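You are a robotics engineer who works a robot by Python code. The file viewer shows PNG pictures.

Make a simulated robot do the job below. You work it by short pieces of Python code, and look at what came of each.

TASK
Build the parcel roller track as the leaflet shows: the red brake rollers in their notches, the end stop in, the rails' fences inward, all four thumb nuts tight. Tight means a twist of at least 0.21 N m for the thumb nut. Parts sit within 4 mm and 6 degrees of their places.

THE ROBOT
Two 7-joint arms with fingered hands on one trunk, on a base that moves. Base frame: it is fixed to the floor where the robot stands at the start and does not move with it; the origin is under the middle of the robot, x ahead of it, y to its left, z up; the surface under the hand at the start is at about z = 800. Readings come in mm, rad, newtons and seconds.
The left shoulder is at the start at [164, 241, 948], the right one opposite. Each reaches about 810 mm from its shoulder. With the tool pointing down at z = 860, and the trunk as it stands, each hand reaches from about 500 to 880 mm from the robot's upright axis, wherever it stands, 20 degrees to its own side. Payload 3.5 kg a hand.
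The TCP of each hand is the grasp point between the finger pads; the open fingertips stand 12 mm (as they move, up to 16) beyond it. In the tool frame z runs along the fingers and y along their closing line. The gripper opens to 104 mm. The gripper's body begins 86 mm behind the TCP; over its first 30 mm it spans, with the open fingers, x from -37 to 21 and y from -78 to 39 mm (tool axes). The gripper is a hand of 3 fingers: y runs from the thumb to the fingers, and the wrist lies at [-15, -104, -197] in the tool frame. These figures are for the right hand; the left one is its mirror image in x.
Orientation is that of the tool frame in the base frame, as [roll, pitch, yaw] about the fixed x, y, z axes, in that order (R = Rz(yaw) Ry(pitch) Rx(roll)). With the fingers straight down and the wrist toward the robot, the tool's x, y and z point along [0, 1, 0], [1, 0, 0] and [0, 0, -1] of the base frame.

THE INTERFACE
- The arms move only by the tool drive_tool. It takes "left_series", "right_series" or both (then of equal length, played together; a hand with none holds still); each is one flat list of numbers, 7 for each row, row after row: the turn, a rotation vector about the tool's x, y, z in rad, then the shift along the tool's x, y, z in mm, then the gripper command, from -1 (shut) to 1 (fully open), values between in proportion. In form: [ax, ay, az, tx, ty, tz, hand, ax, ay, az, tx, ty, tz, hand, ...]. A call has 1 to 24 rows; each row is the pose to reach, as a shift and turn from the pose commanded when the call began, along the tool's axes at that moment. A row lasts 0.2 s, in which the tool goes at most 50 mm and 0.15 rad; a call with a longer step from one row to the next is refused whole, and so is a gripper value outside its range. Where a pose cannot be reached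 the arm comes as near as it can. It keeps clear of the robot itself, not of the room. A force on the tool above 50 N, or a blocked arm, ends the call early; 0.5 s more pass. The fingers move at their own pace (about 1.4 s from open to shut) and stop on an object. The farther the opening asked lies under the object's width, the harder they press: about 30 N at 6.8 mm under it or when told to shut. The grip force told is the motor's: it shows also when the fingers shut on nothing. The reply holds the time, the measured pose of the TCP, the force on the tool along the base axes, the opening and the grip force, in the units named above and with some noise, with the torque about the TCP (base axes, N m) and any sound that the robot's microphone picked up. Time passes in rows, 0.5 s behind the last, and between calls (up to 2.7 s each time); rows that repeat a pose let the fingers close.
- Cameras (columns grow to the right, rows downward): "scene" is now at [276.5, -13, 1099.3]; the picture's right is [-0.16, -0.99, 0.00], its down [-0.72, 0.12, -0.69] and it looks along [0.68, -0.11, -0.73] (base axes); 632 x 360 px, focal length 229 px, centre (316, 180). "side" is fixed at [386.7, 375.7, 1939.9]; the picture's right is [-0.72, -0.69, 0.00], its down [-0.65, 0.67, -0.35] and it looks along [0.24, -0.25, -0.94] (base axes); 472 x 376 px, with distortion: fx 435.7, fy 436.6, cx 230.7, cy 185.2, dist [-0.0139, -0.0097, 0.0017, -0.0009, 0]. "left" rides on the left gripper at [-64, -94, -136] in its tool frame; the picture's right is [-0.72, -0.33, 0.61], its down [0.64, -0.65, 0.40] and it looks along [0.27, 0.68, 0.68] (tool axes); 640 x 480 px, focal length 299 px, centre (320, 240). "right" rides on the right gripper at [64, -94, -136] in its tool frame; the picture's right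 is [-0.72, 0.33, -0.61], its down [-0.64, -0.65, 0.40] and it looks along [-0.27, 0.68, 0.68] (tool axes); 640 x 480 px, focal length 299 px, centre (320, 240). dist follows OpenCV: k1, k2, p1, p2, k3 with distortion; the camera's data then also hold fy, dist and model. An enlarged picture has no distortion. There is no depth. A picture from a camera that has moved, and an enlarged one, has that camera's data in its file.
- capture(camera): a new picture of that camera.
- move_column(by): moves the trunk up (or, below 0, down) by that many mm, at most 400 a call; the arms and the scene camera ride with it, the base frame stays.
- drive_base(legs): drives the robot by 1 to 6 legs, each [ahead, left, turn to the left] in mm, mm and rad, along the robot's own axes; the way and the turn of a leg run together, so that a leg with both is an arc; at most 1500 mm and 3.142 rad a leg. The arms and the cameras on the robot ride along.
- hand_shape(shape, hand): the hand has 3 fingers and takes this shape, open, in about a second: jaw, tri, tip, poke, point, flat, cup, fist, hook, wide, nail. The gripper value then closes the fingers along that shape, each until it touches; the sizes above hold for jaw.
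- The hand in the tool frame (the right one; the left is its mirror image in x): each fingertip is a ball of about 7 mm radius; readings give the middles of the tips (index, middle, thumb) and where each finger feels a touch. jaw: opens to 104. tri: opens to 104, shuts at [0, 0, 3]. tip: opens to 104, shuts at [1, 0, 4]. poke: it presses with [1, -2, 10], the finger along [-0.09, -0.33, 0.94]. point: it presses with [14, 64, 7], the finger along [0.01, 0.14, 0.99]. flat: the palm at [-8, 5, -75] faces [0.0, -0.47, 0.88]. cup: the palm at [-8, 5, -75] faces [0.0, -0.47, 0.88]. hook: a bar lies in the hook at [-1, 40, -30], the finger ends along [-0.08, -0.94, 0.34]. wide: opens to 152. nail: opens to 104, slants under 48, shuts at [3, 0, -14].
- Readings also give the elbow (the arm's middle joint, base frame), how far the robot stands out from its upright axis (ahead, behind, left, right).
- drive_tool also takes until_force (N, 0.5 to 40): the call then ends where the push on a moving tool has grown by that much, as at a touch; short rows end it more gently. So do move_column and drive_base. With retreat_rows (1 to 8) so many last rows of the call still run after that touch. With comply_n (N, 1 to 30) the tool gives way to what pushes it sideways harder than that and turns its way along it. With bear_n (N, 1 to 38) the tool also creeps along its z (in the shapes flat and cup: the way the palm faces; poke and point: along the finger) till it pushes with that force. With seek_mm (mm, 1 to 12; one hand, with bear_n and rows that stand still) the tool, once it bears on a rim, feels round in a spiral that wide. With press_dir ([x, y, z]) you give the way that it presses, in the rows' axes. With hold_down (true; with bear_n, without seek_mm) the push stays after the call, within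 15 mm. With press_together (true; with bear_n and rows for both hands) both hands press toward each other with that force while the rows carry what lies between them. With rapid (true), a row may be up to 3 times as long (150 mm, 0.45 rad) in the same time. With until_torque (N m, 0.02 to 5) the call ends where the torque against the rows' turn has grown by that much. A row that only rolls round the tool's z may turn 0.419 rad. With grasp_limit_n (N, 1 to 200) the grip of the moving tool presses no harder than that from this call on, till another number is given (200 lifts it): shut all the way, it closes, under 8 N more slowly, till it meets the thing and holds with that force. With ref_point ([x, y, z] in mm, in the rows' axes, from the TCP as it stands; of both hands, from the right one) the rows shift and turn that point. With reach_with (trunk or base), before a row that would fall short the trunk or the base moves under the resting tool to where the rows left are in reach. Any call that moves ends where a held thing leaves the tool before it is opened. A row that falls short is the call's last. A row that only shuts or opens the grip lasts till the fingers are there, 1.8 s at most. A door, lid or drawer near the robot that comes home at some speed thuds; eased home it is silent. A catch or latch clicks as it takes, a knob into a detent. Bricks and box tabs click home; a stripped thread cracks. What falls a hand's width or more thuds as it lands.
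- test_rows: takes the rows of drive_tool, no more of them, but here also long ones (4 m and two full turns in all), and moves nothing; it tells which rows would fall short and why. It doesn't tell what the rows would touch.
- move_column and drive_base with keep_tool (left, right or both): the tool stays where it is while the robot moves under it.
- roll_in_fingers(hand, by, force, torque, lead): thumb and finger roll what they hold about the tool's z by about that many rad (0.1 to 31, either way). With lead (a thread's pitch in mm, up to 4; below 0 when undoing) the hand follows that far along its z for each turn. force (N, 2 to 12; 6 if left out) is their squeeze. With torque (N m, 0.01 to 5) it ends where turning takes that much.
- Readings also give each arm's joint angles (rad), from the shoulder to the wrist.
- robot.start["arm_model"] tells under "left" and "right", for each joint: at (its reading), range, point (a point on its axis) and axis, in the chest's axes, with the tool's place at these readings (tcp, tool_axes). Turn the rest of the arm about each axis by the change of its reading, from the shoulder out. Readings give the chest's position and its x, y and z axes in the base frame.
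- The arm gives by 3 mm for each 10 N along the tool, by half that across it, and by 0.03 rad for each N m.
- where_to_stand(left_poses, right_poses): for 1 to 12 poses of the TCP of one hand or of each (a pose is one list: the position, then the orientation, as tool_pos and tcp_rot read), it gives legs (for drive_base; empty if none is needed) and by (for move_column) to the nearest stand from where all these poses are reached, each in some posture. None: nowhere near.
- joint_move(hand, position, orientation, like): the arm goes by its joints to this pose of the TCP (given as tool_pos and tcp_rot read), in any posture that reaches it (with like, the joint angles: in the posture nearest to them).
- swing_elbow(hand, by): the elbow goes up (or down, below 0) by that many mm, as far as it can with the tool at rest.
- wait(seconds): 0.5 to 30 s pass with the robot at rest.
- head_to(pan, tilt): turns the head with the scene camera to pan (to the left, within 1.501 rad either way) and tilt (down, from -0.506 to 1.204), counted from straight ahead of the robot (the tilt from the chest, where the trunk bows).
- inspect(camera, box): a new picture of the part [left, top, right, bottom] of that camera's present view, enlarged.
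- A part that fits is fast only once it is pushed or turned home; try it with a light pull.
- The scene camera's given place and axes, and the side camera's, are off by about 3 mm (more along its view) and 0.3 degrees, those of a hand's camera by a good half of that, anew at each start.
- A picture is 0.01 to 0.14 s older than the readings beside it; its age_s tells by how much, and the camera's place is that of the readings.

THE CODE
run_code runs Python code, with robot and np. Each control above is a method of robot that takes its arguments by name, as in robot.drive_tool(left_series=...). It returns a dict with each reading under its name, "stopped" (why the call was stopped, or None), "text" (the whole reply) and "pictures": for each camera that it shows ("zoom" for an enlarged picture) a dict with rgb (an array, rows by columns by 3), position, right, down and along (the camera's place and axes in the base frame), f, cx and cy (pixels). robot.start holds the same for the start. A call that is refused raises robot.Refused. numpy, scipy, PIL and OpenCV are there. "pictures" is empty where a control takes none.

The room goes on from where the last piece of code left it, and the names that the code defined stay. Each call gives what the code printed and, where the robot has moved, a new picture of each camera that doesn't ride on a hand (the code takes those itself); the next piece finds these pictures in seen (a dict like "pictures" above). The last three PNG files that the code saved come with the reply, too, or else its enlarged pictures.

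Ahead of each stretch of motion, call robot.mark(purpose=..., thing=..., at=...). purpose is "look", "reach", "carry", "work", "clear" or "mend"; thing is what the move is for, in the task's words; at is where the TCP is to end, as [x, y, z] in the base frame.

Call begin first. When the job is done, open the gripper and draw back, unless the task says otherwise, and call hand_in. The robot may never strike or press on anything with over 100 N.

Request:
begin()

```text
The code runs in /workdir/runs/start0.
time: 0.0
left_tool_pos: [448.9, 223.3, 1112.7]
left_tcp_rot: [-3.14, -0.001, 1.57]
left_ft_force: [0.2, 0.2, 0.1]
left_wrist_torque: [-0.01, 0.01, 0.01]
left_grip_width: 103.9
left_finger_force: 0.1
left_shape: jaw
left_fingertips: [[-6.1, 57.7, 3.0], [11.0, 58.3, 4.5], [0.4, -58.5, 1.8]]
left_joint angles: [2.838, 0.824, -1.227, 1.806, 1.845, -2.011, 1.07]
left_elbow: [304.5, 443.8, 1123.2]
right_tool_pos: [451.1, -138.2, 1047.2]
right_tcp_rot: [-3.141, -0.001, 1.57]
right_ft_force: [-0.5, 0.1, -0.5]
right_wrist_torque: [0.01, 0.03, 0.04]
right_grip_width: 103.7
right_finger_force: 0.1
right_shape: jaw
right_fingertips: [[6.3, 58.7, 3.5], [-11.0, 58.9, 4.3], [-0.1, -58.1, 1.8]]
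right_joint angles: [2.594, 0.625, -1.073, 2.016, 1.756, -2.011, 1.422]
right_elbow: [367.5, -395.5, 1107.4]
trunk travel left (down, up): [-50.0, 704.0]
robot x, y, heading: [-0.7, 2.9, 0.003]
stands out: [528.0, 240.0, 516.0, 468.0]
chest position: [146.2, -0.1, 956.4]
chest axes: [[0.9141, 0.0, -0.4054], [0.0, 1.0, 0.0], [0.4054, 0.0, 0.9141]]
head pan, tilt: [-0.162, 0.815]
at 0 s; pictures: scene, side
```

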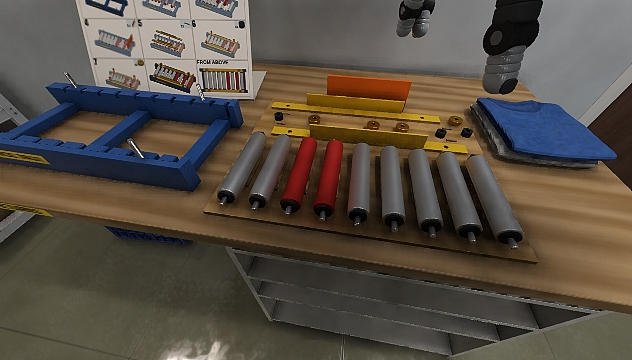

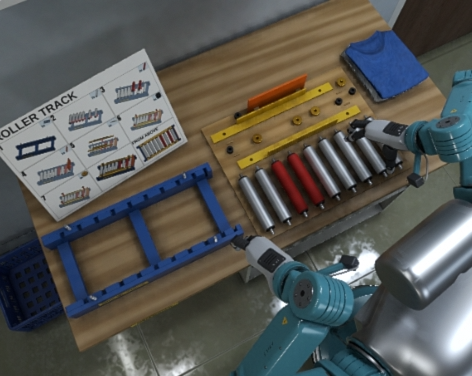

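```python
from PIL import Image
import pickle
print(robot.start.keys())
print(robot.start['arm_model'])
for k,p in robot.start['pictures'].items():
    print(k,{a:b for a,b in p.items() if a!='rgb'})
def save(p,name,scale=1):
    im=Image.fromarray(np.asarray(p['rgb'] if isinstance(p,dict) else p).astype(np.uint8))
    if scale!=1: im=im.resize((int(im.width*scale),int(im.height*scale)),Image.LANCZOS)
    im.save(name)
def zoom(cam,box,name=None):
    r=robot.inspect(camera=cam,box=list(box))
    p=r['pictures']['zoom']
    if name: save(p,name)
    return p
z1=zoom('side',[0,40,200,225],'a.png')
z2=zoom('scene',[70,0,270,110],'b.png')
print(z1['rgb'].shape,{a:b for a,b in z1.items() if a!='rgb'})
```

```text
dict_keys(['stopped', 'text', 'time', 'left_tool_pos', 'left_tcp_rot', 'left_ft_force', 'left_wrist_torque', 'left_grip_width', 'left_finger_force', 'left_shape', 'left_fingertips', 'left_joint angles', 'left_elbow', 'right_tool_pos', 'right_tcp_rot', 'right_ft_force', 'right_wrist_torque', 'right_grip_width', 'right_finger_force', 'right_shape', 'right_fingertips', 'right_joint angles', 'right_elbow', 'trunk travel left (down, up)', 'robot x, y, heading', 'stands out', 'chest position', 'chest axes', 'head pan, tilt', 'pictures', 'arm_model'])
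{'left': {'at': [2.83843, 0.82292, -1.22644, 1.80711, 1.84411, -2.0101, 1.07006], 'range': [[-1.15192, 2.96706], [-0.40143, 2.56563], [-2.56563, 2.56563], [0.03491, 2.51327], [-2.86234, 2.86234], [-2.00713, 2.00713], [-3.00197, 3.00197]], 'point': [[20.0, 173.5, 0.0], [20.0, 240.5, 0.0], [38.4, 306.9, 58.7], [77.9, 443.2, 217.6], [68.5, 388.7, 293.0], [38.1, 238.4, 404.1], [86.2, 238.4, 377.3]], 'axis': [[0.0, -1.0, 0.0], [-0.9544, 0.0, 0.2986], [-0.2031, -0.7331, -0.649], [0.9722, -0.2296, -0.0448], [0.1605, 0.794, -0.5864], [-0.4264, -0.48, -0.7667], [-0.8739, 0.0, 0.4861]], 'slides': [False, False, False, False, False, False, False], 'tcp': [213.6, 223.3, 266.1], 'tool_axes': [[0.0, 1.0, 0.0], [0.9141, 0.0, 0.4054], [0.4054, 0.0, -0.9141]]}, 'right': {'at': [2.59286, 0.62553, -1.07373, 2.01586, 1.75563, -2.0101, 1.42297], 'range': [[-1.15192, 2.96706], [-0.40143, 2.56563], [-2.56563, 2.56563], [0.03491, 2.51327], [-2.86234, 2.86234], [-2.00713, 2.00713], [-3.00197, 3.00197]], 'point': [[20.0, -173.5, 0.0], [20.0, -240.5, 0.0], [58.3, -293.5, 62.6], [143.6, -396.6, 228.4], [125.5, -323.2, 283.6], [67.4, -153.8, 344.8], [115.4, -153.8, 318.0]], 'axis': [[0.0, -1.0, 0.0], [0.8532, 0.0, -0.5216], [0.4228, -0.5855, 0.6917], [-0.8956, -0.3866, 0.2203], [-0.307, 0.8952, 0.323], [0.4812, -0.1469, 0.8642], [0.8737, 0.0001, -0.4865]], 'slides': [False, False, False, False, False, False, False], 'tcp': [242.7, -138.7, 206.7], 'tool_axes': [[-0.0003, 1.0, -0.0003], [0.9143, 0.0004, 0.405], [0.405, -0.0002, -0.9143]]}}
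scene {'position': array([ 276.5,  -13. , 1099.3]), 'right': array([-0.1625, -0.9867,  0.    ]), 'down': array([-0.7186,  0.1183, -0.6853]), 'along': array([ 0.6762, -0.1113, -0.7283]), 'f': 228.8, 'cx': 316.0, 'cy': 180.0, 'age_s': 0.02}
right {'position': array([ 356.7,  -75.6, 1182.5]), 'right': array([ 0.3257, -0.7191,  0.6138]), 'down': array([-0.6536, -0.6405, -0.4035]), 'along': array([ 0.6833, -0.2697, -0.6785]), 'f': 299.3, 'cx': 320.0, 'cy': 240.0, 'age_s': 0.041}
left {'position': array([ 353.3,  160.1, 1248.7]), 'right': array([-0.3269, -0.7197, -0.6125]), 'down': array([-0.6518,  0.641 , -0.4053]), 'along': array([ 0.6843,  0.2669, -0.6787]), 'f': 299.3, 'cx': 320.0, 'cy': 240.0, 'age_s': 0.042}
side {'position': array([ 386.7,  375.7, 1939.9]), 'right': array([-0.7198, -0.6942,  0.    ]), 'down': array([-0.6503,  0.6743, -0.3499]), 'along': array([ 0.2429, -0.2518, -0.9368]), 'f': 435.7, 'cx': 230.7, 'cy': 185.2, 'fy': 436.6, 'dist': array([-0.0139, -0.0097,  0.0017, -0.0009,  0.    ]), 'model': 'radial', 'age_s': 0.035}
(376, 472, 3) {'position': array([ 386.7,  375.7, 1939.9]), 'right': array([-0.7198, -0.6942,  0.    ]), 'down': array([-0.6503,  0.6743, -0.3499]), 'along': array([ 0.2429, -0.2518, -0.9368]), 'f': 881.9, 'cx': 497.7, 'cy': 295.9, 'age_s': 0.035}
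at 0 s; pictures: a.png, b.png
```

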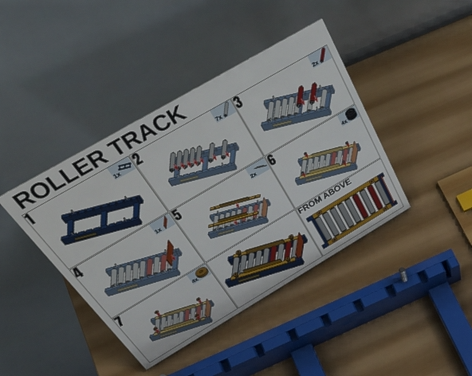

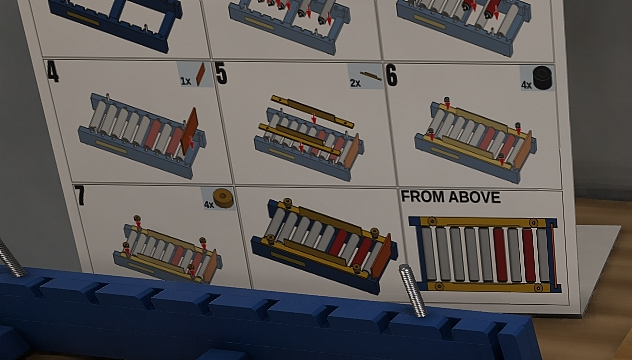

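```python
def sheet(ims,name,cols=2):
    ims=[np.asarray(i['rgb'] if isinstance(i,dict) else i).astype(np.uint8) for i in ims]
    h=max(i.shape[0] for i in ims); w=max(i.shape[1] for i in ims)
    rows=(len(ims)+cols-1)//cols
    S=np.zeros((rows*h,cols*w,3),np.uint8)
    for k,i in enumerate(ims):
        S[(k//cols)*h:(k//cols)*h+i.shape[0],(k%cols)*w:(k%cols)*w+i.shape[1]]=i
    Image.fromarray(S).save(name)
L0=robot.capture(camera='left')['pictures']['left']
R0=robot.capture(camera='right')['pictures']['right']
sheet([L0,R0],'a.png')
zs=[zoom('scene',b) for b in ([85,15,145,60],[135,15,195,60],[190,15,255,60],[85,55,145,95],[140,55,200,95],[192,55,255,100])]
sheet(zs,'b.png')
zs=[zoom('side',b) for b in ([5,105,70,170],[55,85,115,145],[105,55,165,115],[25,145,85,205],[75,115,135,175],[115,90,175,150],[45,170,105,225],[90,140,150,195],[130,115,190,175])]
sheet(zs,'c.png',3)
```

```text
at 0 s; pictures: a.png, b.png, c.png
```

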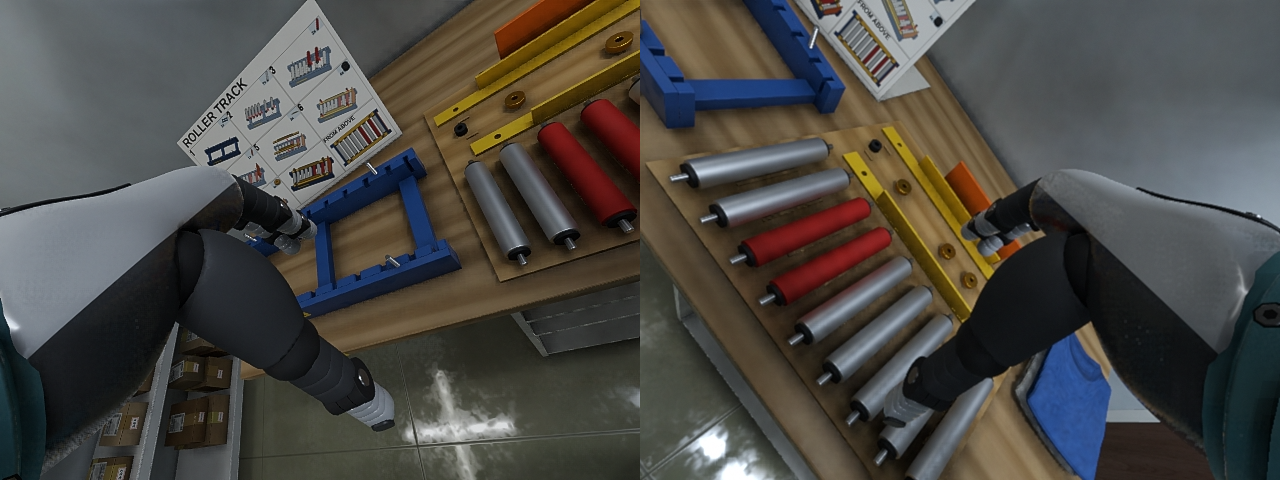

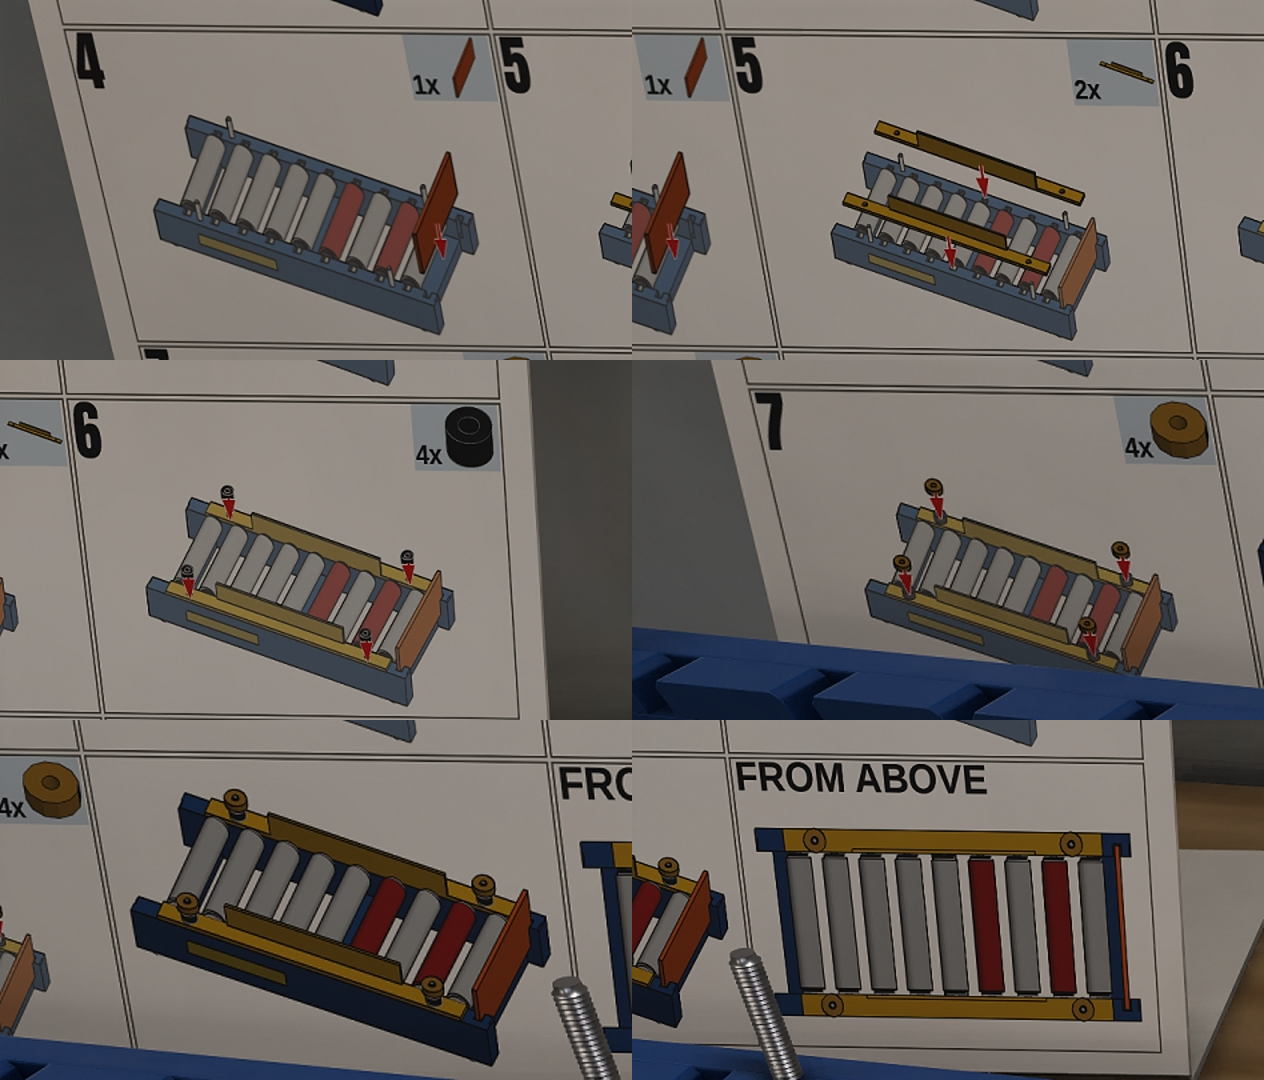

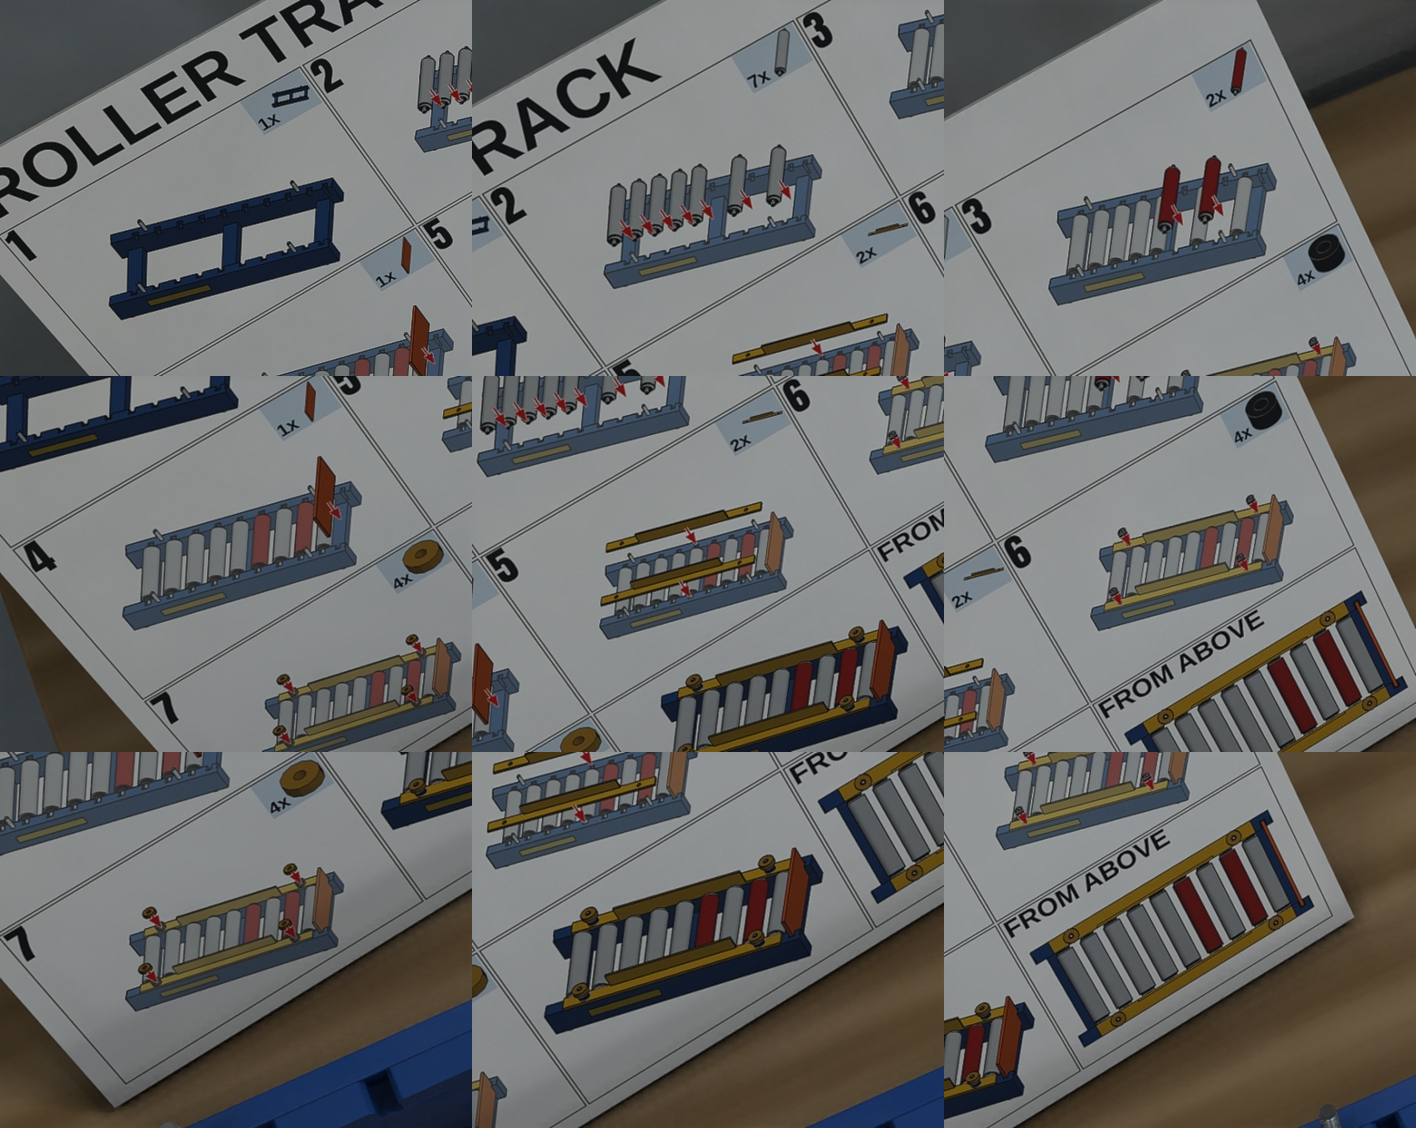

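```python
zs=[zoom('side',b) for b in ([30,200,140,330],[140,150,260,270],[195,95,305,185],[265,60,375,150],[230,145,330,240],[310,115,420,210])]
sheet(zs,'a.png',3)
zs=[zoom('scene',b) for b in ([0,60,130,180],[110,70,260,200],[255,65,375,150],[365,70,485,160],[200,125,370,240],[370,135,545,265])]
sheet(zs,'b.png',2)
```

```text
at 0 s; pictures: a.png, b.png
```

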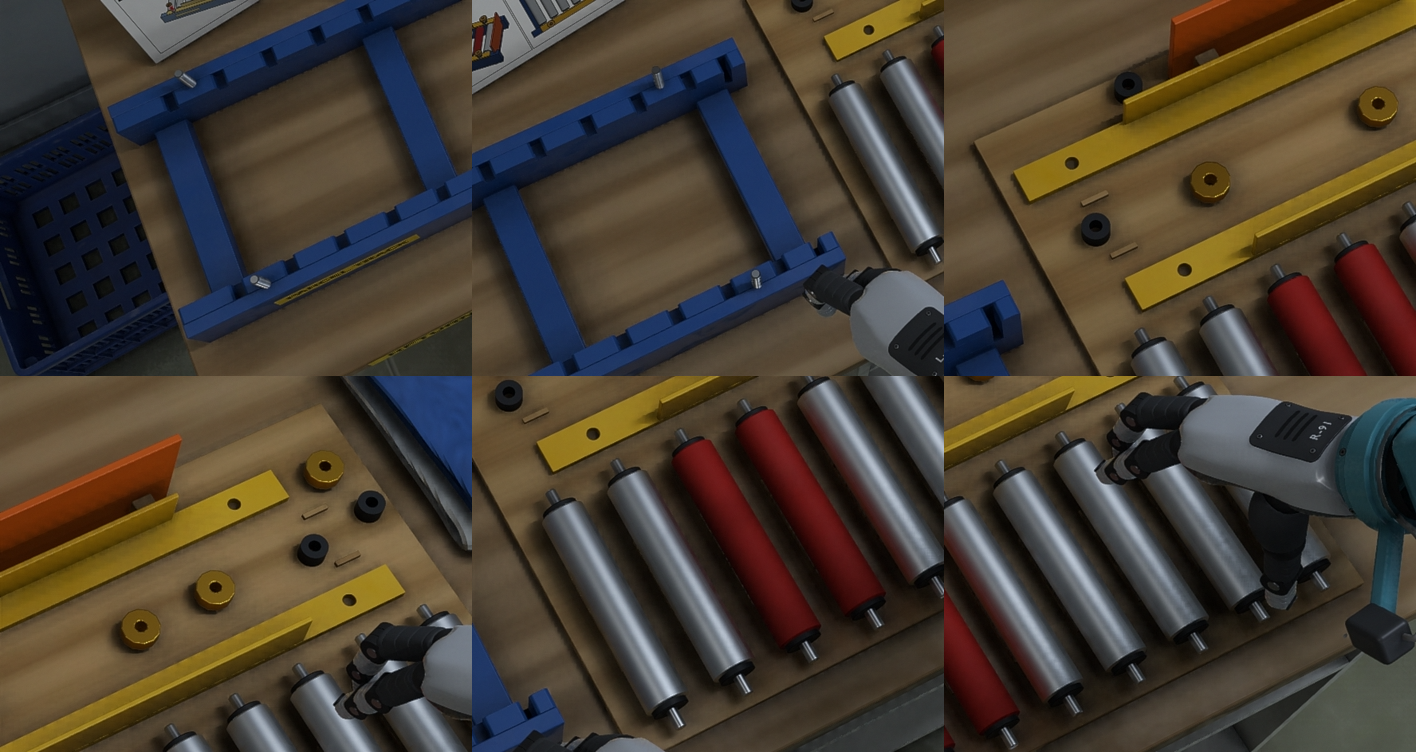

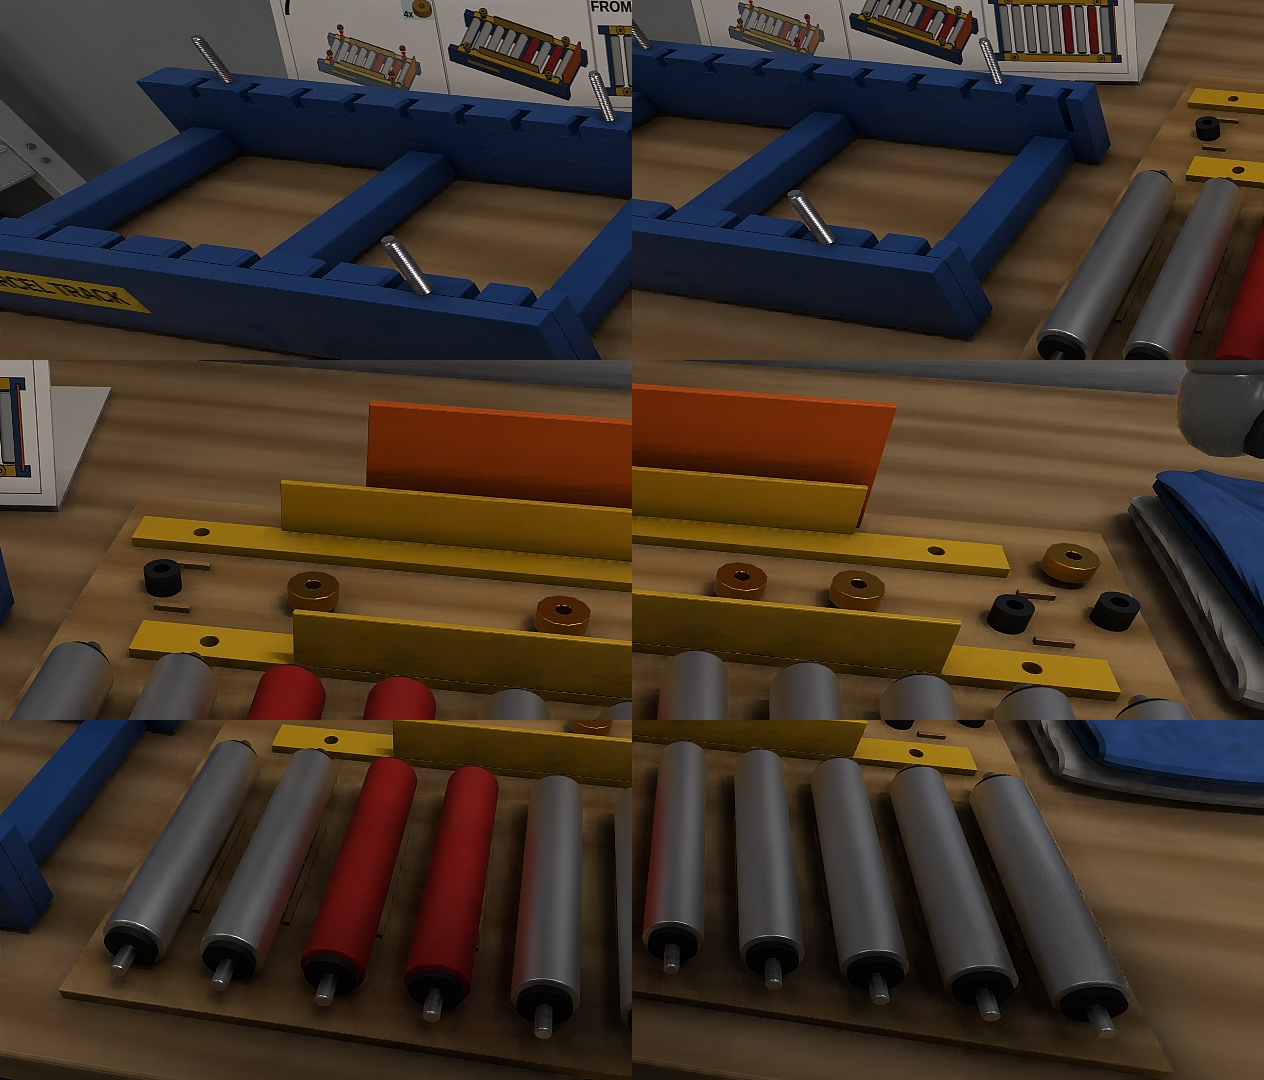

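```python
import cv2
from PIL import ImageDraw
from scipy.spatial.transform import Rotation as Rot
from scipy.optimize import least_squares
np.set_printoptions(precision=2,suppress=True,linewidth=160)
def ray(p,u,v):
    fy=p.get('fy',p['f'])
    x=(u-p['cx'])/p['f']; y=(v-p['cy'])/fy
    if p.get('dist') is not None:
        q=cv2.undistortPoints(np.array([[[x,y]]],float),np.eye(3),np.array(p['dist'],float))[0,0]; x,y=q
    d=np.array(p['along'])+x*np.array(p['right'])+y*np.array(p['down'])
    return np.array(p['position'],float),d/np.linalg.norm(d)
def proj(p,P):
    P=np.atleast_2d(np.array(P,float))-p['position']
    z=P@p['along']; x=P@p['right']/z; y=P@p['down']/z
    if p.get('dist') is not None:
        k1,k2,p1,p2,k3=p['dist']; r2=x*x+y*y; k=1+k1*r2+k2*r2**2+k3*r2**3
        x,y=x*k+2*p1*x*y+p2*(r2+2*x*x), y*k+p1*(r2+2*y*y)+2*p2*x*y
    return np.squeeze(np.stack([p['cx']+p['f']*x,p['cy']+p.get('fy',p['f'])*y],-1))
def onz(p,u,v,z):
    o,d=ray(p,u,v); return o+d*(z-o[2])/d[2]
def tri(obs):
    A=np.zeros((3,3));b=np.zeros(3);rs=[]
    for p,u,v in obs:
        o,d=ray(p,u,v);M=np.eye(3)-np.outer(d,d);A+=M;b+=M@o;rs.append((o,M))
    X=np.linalg.solve(A,b)
    return X,[round(float(np.linalg.norm(M@(X-o))),1) for o,M in rs]
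S0=robot.start['pictures']
W={'scene':(632,360),'side':(472,376),'left':(640,480),'right':(640,480)}
print(tri([(S0['scene'],129,140),(S0['side'],212.5,238.5),(L0,387,257)]))
print(tri([(S0['scene'],198,85),(S0['side'],184,174),(L0,368,163),(R0,817-640,28)]))
print(tri([(S0['scene'],66,73),(S0['side'],66,226)]))
print(tri([(S0['scene'],203,211),(S0['side'],252,251),(L0,500,281),(R0,646-640,161)]))
print(tri([(S0['scene'],278,115),(S0['side'],230,149),(L0,461,128),(R0,875-640,145)]))
print(tri([(S0['scene'],328,75),(S0['side'],247,100),(L0,495,32)]))
```

```text
(array([597.57, 221.85, 889.01]), [2.6, 4.3, 1.8])
(array([772.84, 151.53, 891.73]), [1.2, 6.5, 3.4, 5.0])
(array([880.81, 453.5 , 890.82]), [2.9, 2.9])
(array([523.23, 140.85, 781.33]), [7.6, 20.4, 13.9, 3.1])
(array([757.28,  -4.12, 818.34]), [1.9, 2.4, 3.3, 2.3])
(array([ 806.15, -126.78,  882.  ]), [2.7, 3.3, 4.4])
at 0 s; pictures: none, as the robot has not moved
```

```python
CUR={'scene':S0['scene'],'side':S0['side'],'left':L0,'right':R0}
def zat(cam,P,half=40,minfrac=1/6):
    p=CUR[cam]; u,v=proj(p,P); w,h=W[cam]
    dist=(np.array(P)-p['position'])@p['along']
    hh=max(half*p['f']/dist,h*minfrac/2); hw=hh*w/h
    hh=min(hh,h/2); hw=min(hw,w/2)
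    u=min(max(u,hw),w-hw); v=min(max(v,hh),h-hh)
    return zoom(cam,[int(round(u-hw)),int(round(v-hh)),int(round(u+hw)),int(round(v+hh))])
def draw(p,pts=(),lines=(),grid=True,gain=1.0,col=(0,255,0)):
    a=np.clip(255*(np.asarray(p['rgb'])/255.)**(1/gain),0,255).astype(np.uint8)
    im=Image.fromarray(a); d=ImageDraw.Draw(im)
    if grid:
        for x in range(0,im.width,50):
            d.line([x,0,x,6],fill=(255,255,255)); d.text((x+2,6),str(x),fill=(255,255,255))
        for y in range(50,im.height,50):
            d.line([0,y,6,y],fill=(255,255,255)); d.text((8,y-5),str(y),fill=(255,255,255))
    for P in pts:
        u,v=proj(p,P)-0.5; d.line([u-4,v,u+4,v],fill=col); d.line([u,v-4,u,v+4],fill=col)
    for l in lines:
        q=proj(p,l)-0.5; d.line([tuple(x) for x in q],fill=col)
    return np.array(im)
studs0=[[597,222,889],[773,151,891],[881,453,890],[700,540,890]]
ZS={}
for i,P in enumerate(studs0[:2]):
    for c in ['scene','side','left','right']:
        ZS[i,c]=zat(c,np.array(P)-[0,0,15],35)
sheet([draw(ZS[0,c],gain=1.4) for c in ['scene','side','left','right']],'a.png')
sheet([draw(ZS[1,c],gain=1.4) for c in ['scene','side','left','right']],'b.png')
print(onz(S0['side'],89,299,890))
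for k,p in ZS.items(): print(k,p['f'],p['cx'],p['cy'],p['rgb'].shape)
```

```text
[700.91 528.81 890.  ]
(0, 'scene') 1372.9 1417.0 366.0 (360, 632, 3)
(0, 'side') 2602.9 344.3 -129.6 (376, 472, 3)
(0, 'left') 1795.8 -112.0 108.0 (480, 640, 3)
(0, 'right') 1790.2 1914.0 1435.5 (480, 640, 3)
(1, 'scene') 1372.9 1009.0 708.0 (360, 632, 3)
(1, 'side') 2602.9 512.1 258.1 (376, 472, 3)
(1, 'left') 1790.2 -6.0 664.7 (480, 640, 3)
(1, 'right') 1790.2 1214.2 1435.5 (480, 640, 3)
at 0 s; pictures: a.png, b.png
```

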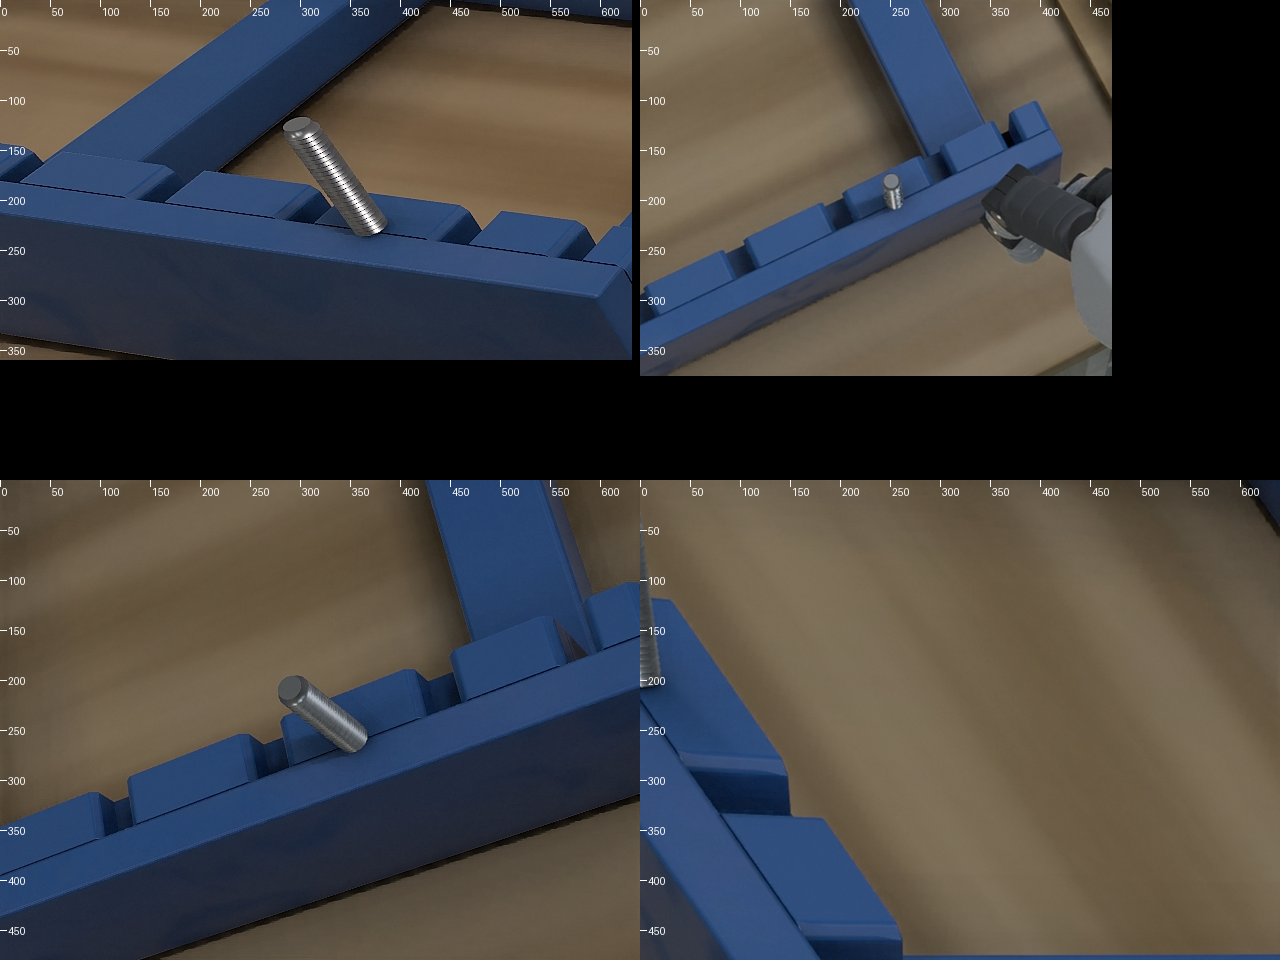

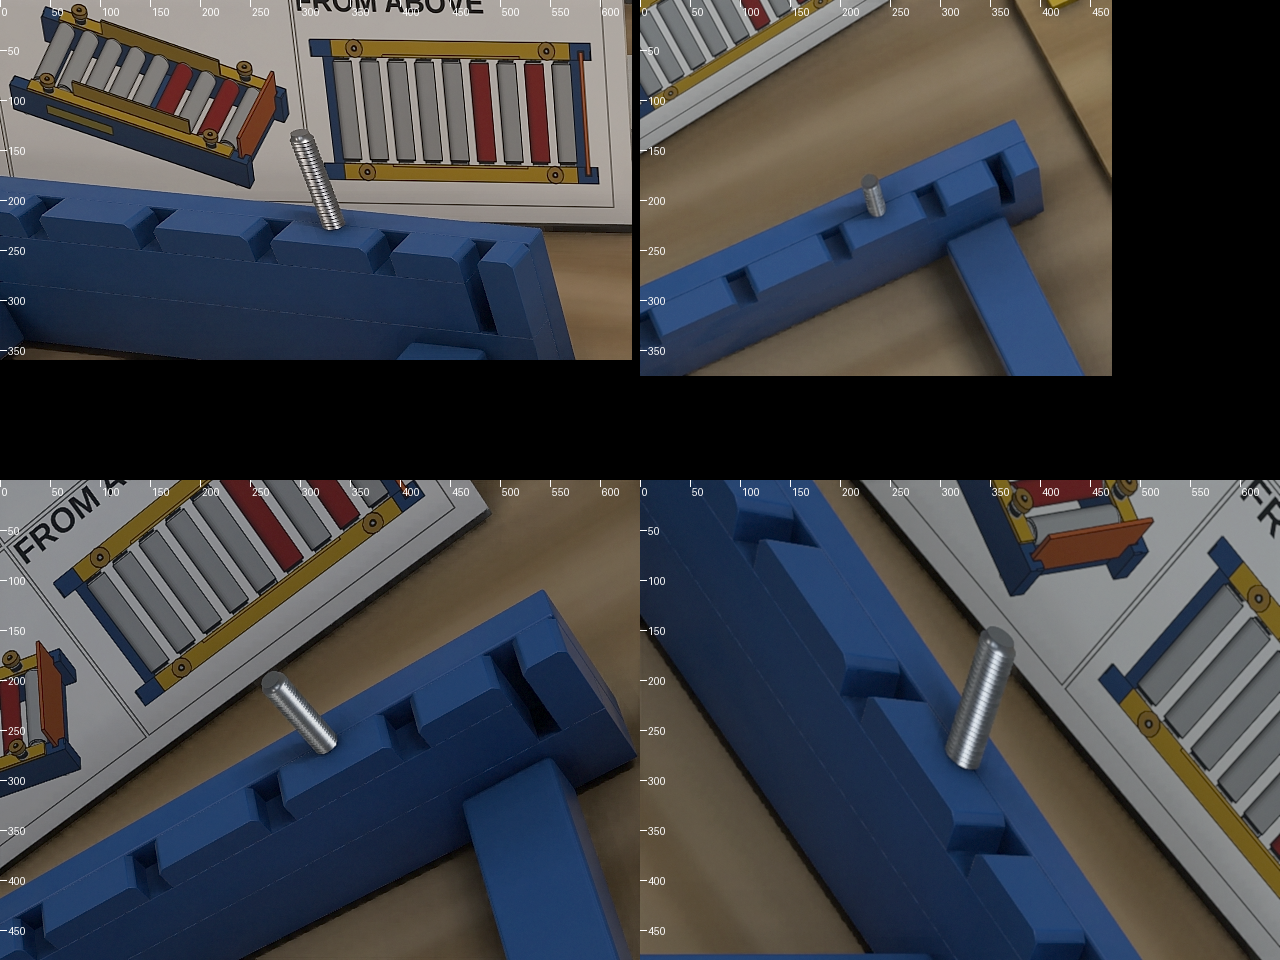

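```python
OB={}
OB['stud_nr']=[('scene',ZS[0,'scene'],299,125),('side',ZS[0,'side'],251,181),('left',ZS[0,'left'],291,208)]
OB['stud_fr']=[('scene',ZS[1,'scene'],300,133),('side',ZS[1,'side'],230,181),('left',ZS[1,'left'],273,202),('right',ZS[1,'right'],357,160)]
for k,o in OB.items(): print(k,tri([x[1:] for x in o]))
ZS[2,'scene']=zat('scene',[881,453,870],35);ZS[2,'side']=zat('side',[881,453,870],35);ZS[3,'side']=zat('side',[701,529,870],35);ZS[2,'left']=zat('left',[881,453,870],35)
sheet([draw(ZS[k],gain=1.4) for k in [(2,'scene'),(2,'side'),(3,'side'),(2,'left')]],'a.png')
cams=['scene','side','left','right']
for c in cams: ZS[4,c]=zat(c,[755,-30,815],70)
sheet([draw(ZS[4,c],gain=1.4) for c in cams],'b.png')
for c in cams: ZS[5,c]=zat(c,[640,-330,815],70)
sheet([draw(ZS[5,c],gain=1.4) for c in cams],'c.png')
```

```text
stud_nr (array([594.21, 218.19, 892.82]), [2.6, 3.1, 2.9])
stud_fr (array([775.27, 151.87, 892.63]), [1.2, 4.0, 3.8, 3.2])
at 0 s; pictures: a.png, b.png, c.png
```

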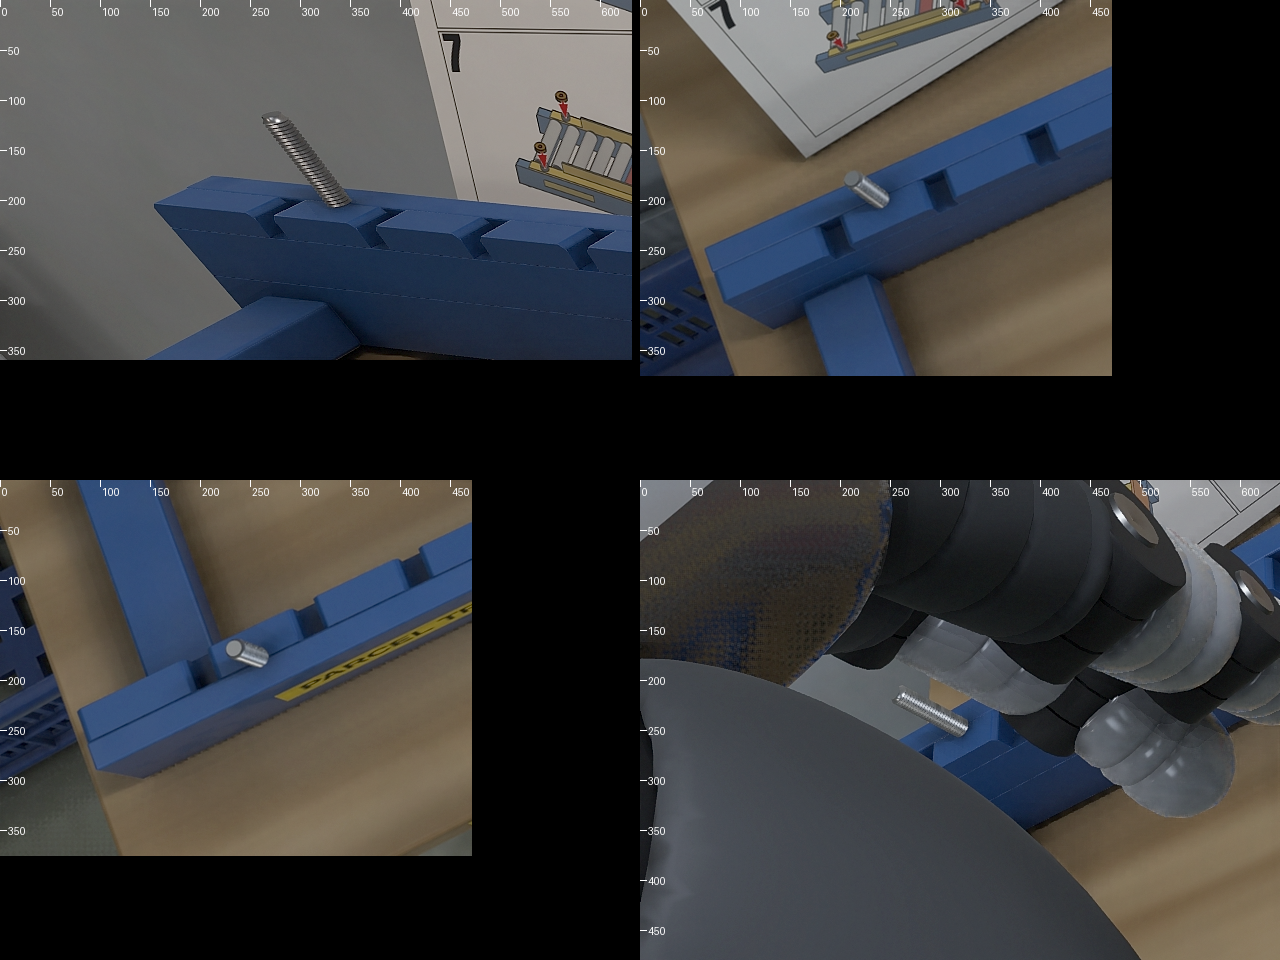

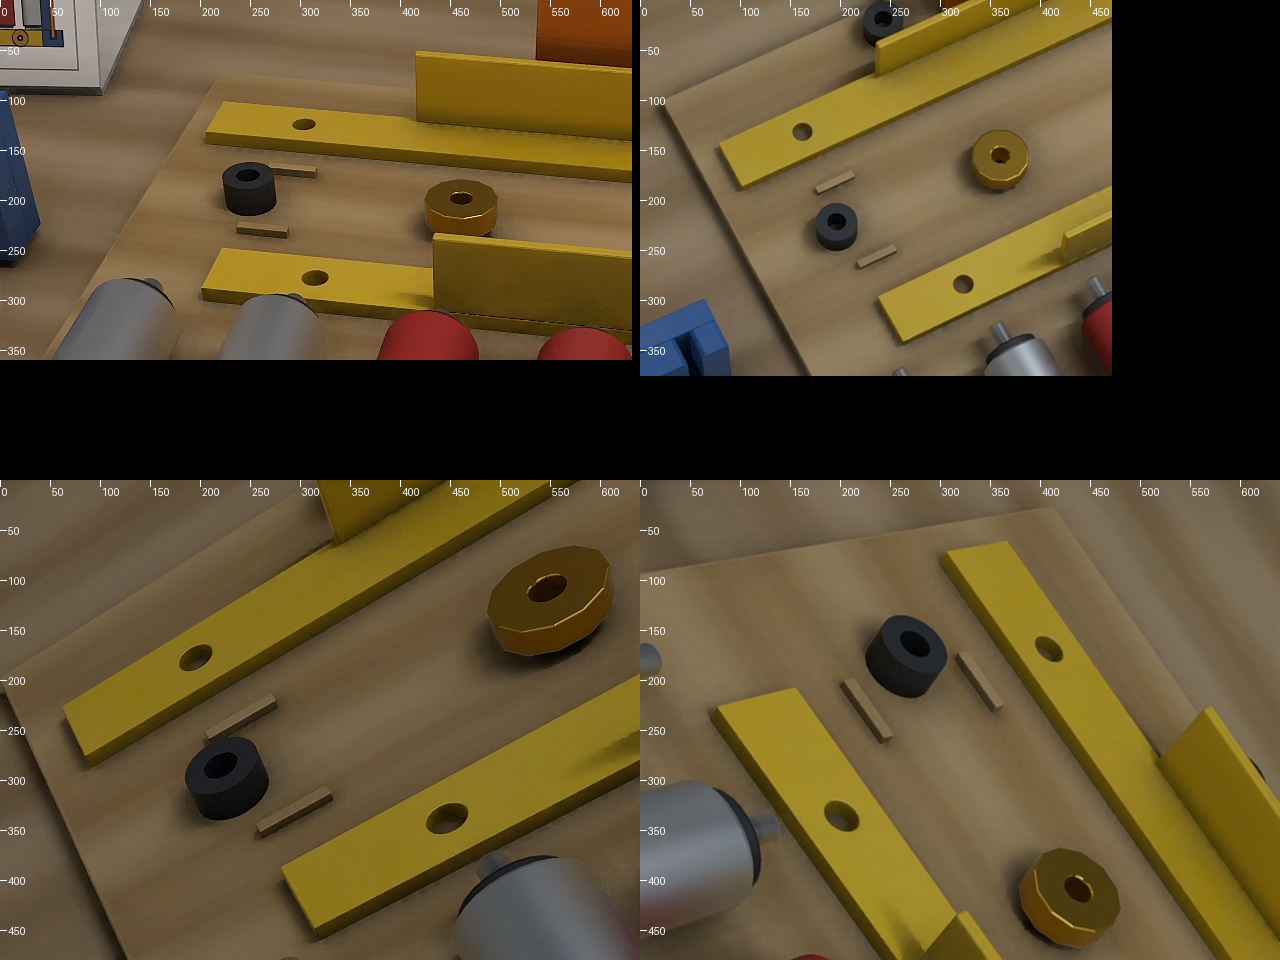

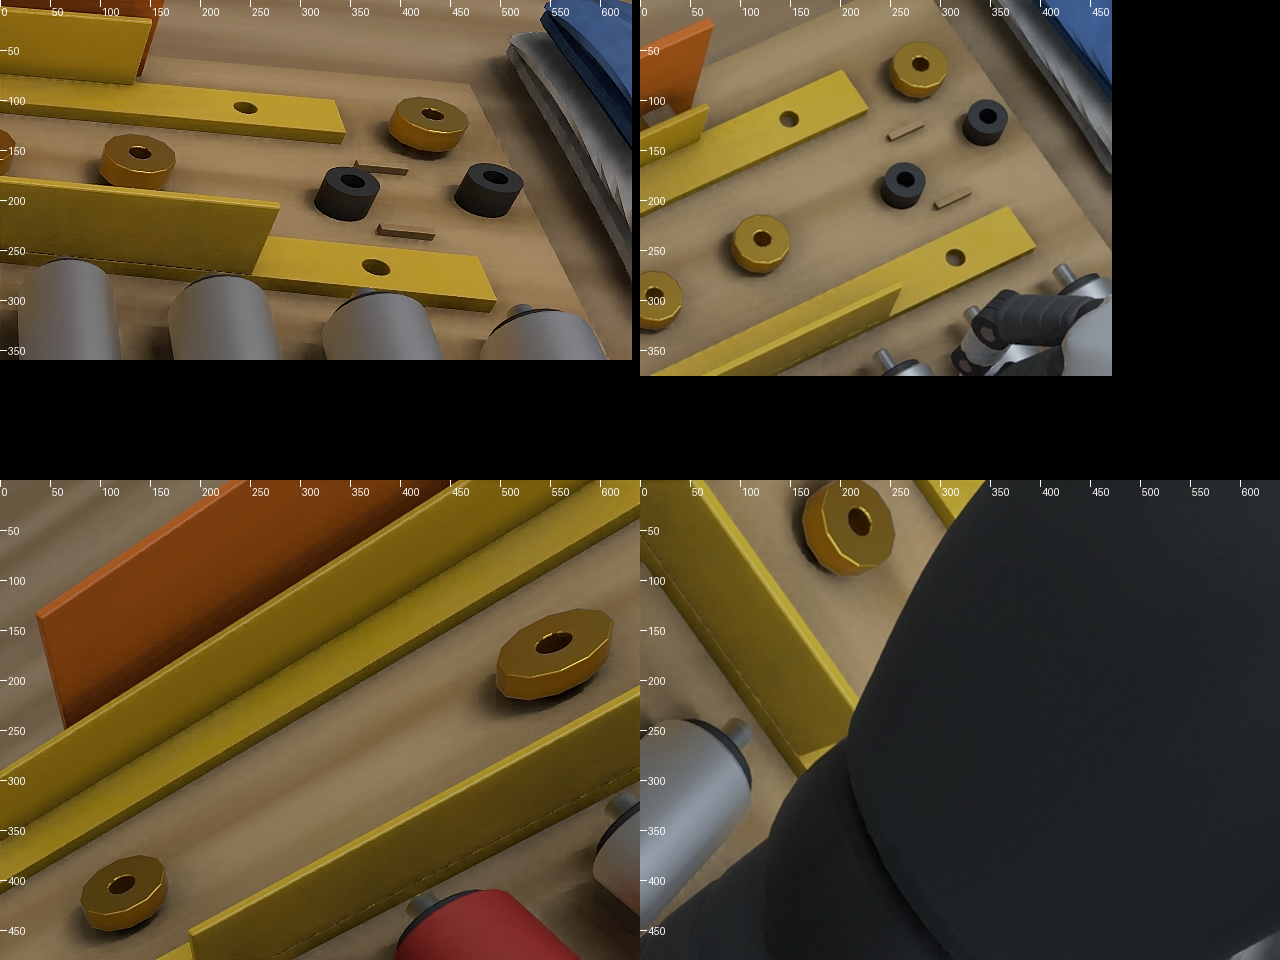

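```python
def add(name,key,**kw):
    OB.setdefault(name,[])
    for c,(u,v) in kw.items(): OB[name].append((c,ZS[key,c],u,v))
add('stud_fl',2,scene=(272,118),side=(213,177),left=(259,215))
add('stud_nl',3,side=(233,168))
add('sp1',4,scene=(247.5,174.5),side=(196.5,221.5),left=(220.5,285),right=(274.5,163.5))
add('nut1',4,scene=(461,198),side=(360.5,154.5),left=(547,108),right=(438,408))
add('hF_l',4,scene=(304,124),side=(162,131.5),left=(195.5,177.5),right=(408.5,168.5))
add('hN_l',4,scene=(314.5,277.5),side=(323,284),left=(447,338),right=(201.5,335.5))
add('sp4',4,side=(243,18))
add('nut1',5,left=(121.5,404))
add('nut2',5,left=(553.5,162),side=(14.5,295),right=(219.5,41))
add('nut3',5,scene=(140,152),side=(122,238.5))
add('nut4',5,scene=(433,114),side=(280,64))
add('sp2',5,scene=(352,180.5),side=(265.5,179))
add('sp3',5,scene=(495,177),side=(348,116))
add('hF_r',5,scene=(245,107.5),side=(149,119))
add('hN_r',5,scene=(376,267),side=(315.5,257.5))
for k,o in OB.items():
    if len(o)>1: print(k,tri([x[1:] for x in o]))
for c in cams: ZS[6,c]=zat(c,[530,50,820],70)
sheet([draw(ZS[6,c],gain=1.4) for c in cams],'a.png')
for c in cams: ZS[7,c]=zat(c,[450,-190,820],90)
sheet([draw(ZS[7,c],gain=1.4) for c in cams],'b.png')
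for c in cams: ZS[8,c]=zat(c,[775,-190,850],90)
sheet([draw(ZS[8,c],gain=1.4) for c in cams],'c.png')
```

```text
stud_nr (array([594.21, 218.19, 892.82]), [2.6, 3.1, 2.9])
stud_fr (array([775.27, 151.87, 892.63]), [1.2, 4.0, 3.8, 3.2])
stud_fl (array([882.48, 455.35, 893.65]), [3.0, 1.7, 3.2])
sp1 (array([758.22,  -4.34, 820.11]), [1.6, 4.0, 3.7, 3.4])
nut1 (array([725.95, -83.  , 822.91]), [2.8, 4.4, 2.8, 3.1, 2.9])
hF_l (array([805.46, -29.4 , 813.93]), [2.0, 3.8, 3.9, 3.5])
hN_l (array([694.51, -24.59, 813.82]), [1.5, 3.9, 3.2, 3.3])
nut2 (array([ 699.37, -253.41,  782.76]), [19.9, 25.6, 35.2])
nut3 (array([ 660.72, -264.8 ,  822.23]), [0.5, 0.5])
nut4 (array([ 668.66, -396.37,  821.13]), [1.1, 1.1])
sp2 (array([ 632.24, -340.15,  819.97]), [1.2, 1.2])
sp3 (array([ 625.79, -396.84,  819.57]), [1.5, 1.5])
hF_r (array([ 697.29, -331.15,  813.37]), [0.9, 0.9])
hN_r (array([ 587.95, -326.39,  814.3 ]), [1.1, 1.1])
at 0 s; pictures: a.png, b.png, c.png
```

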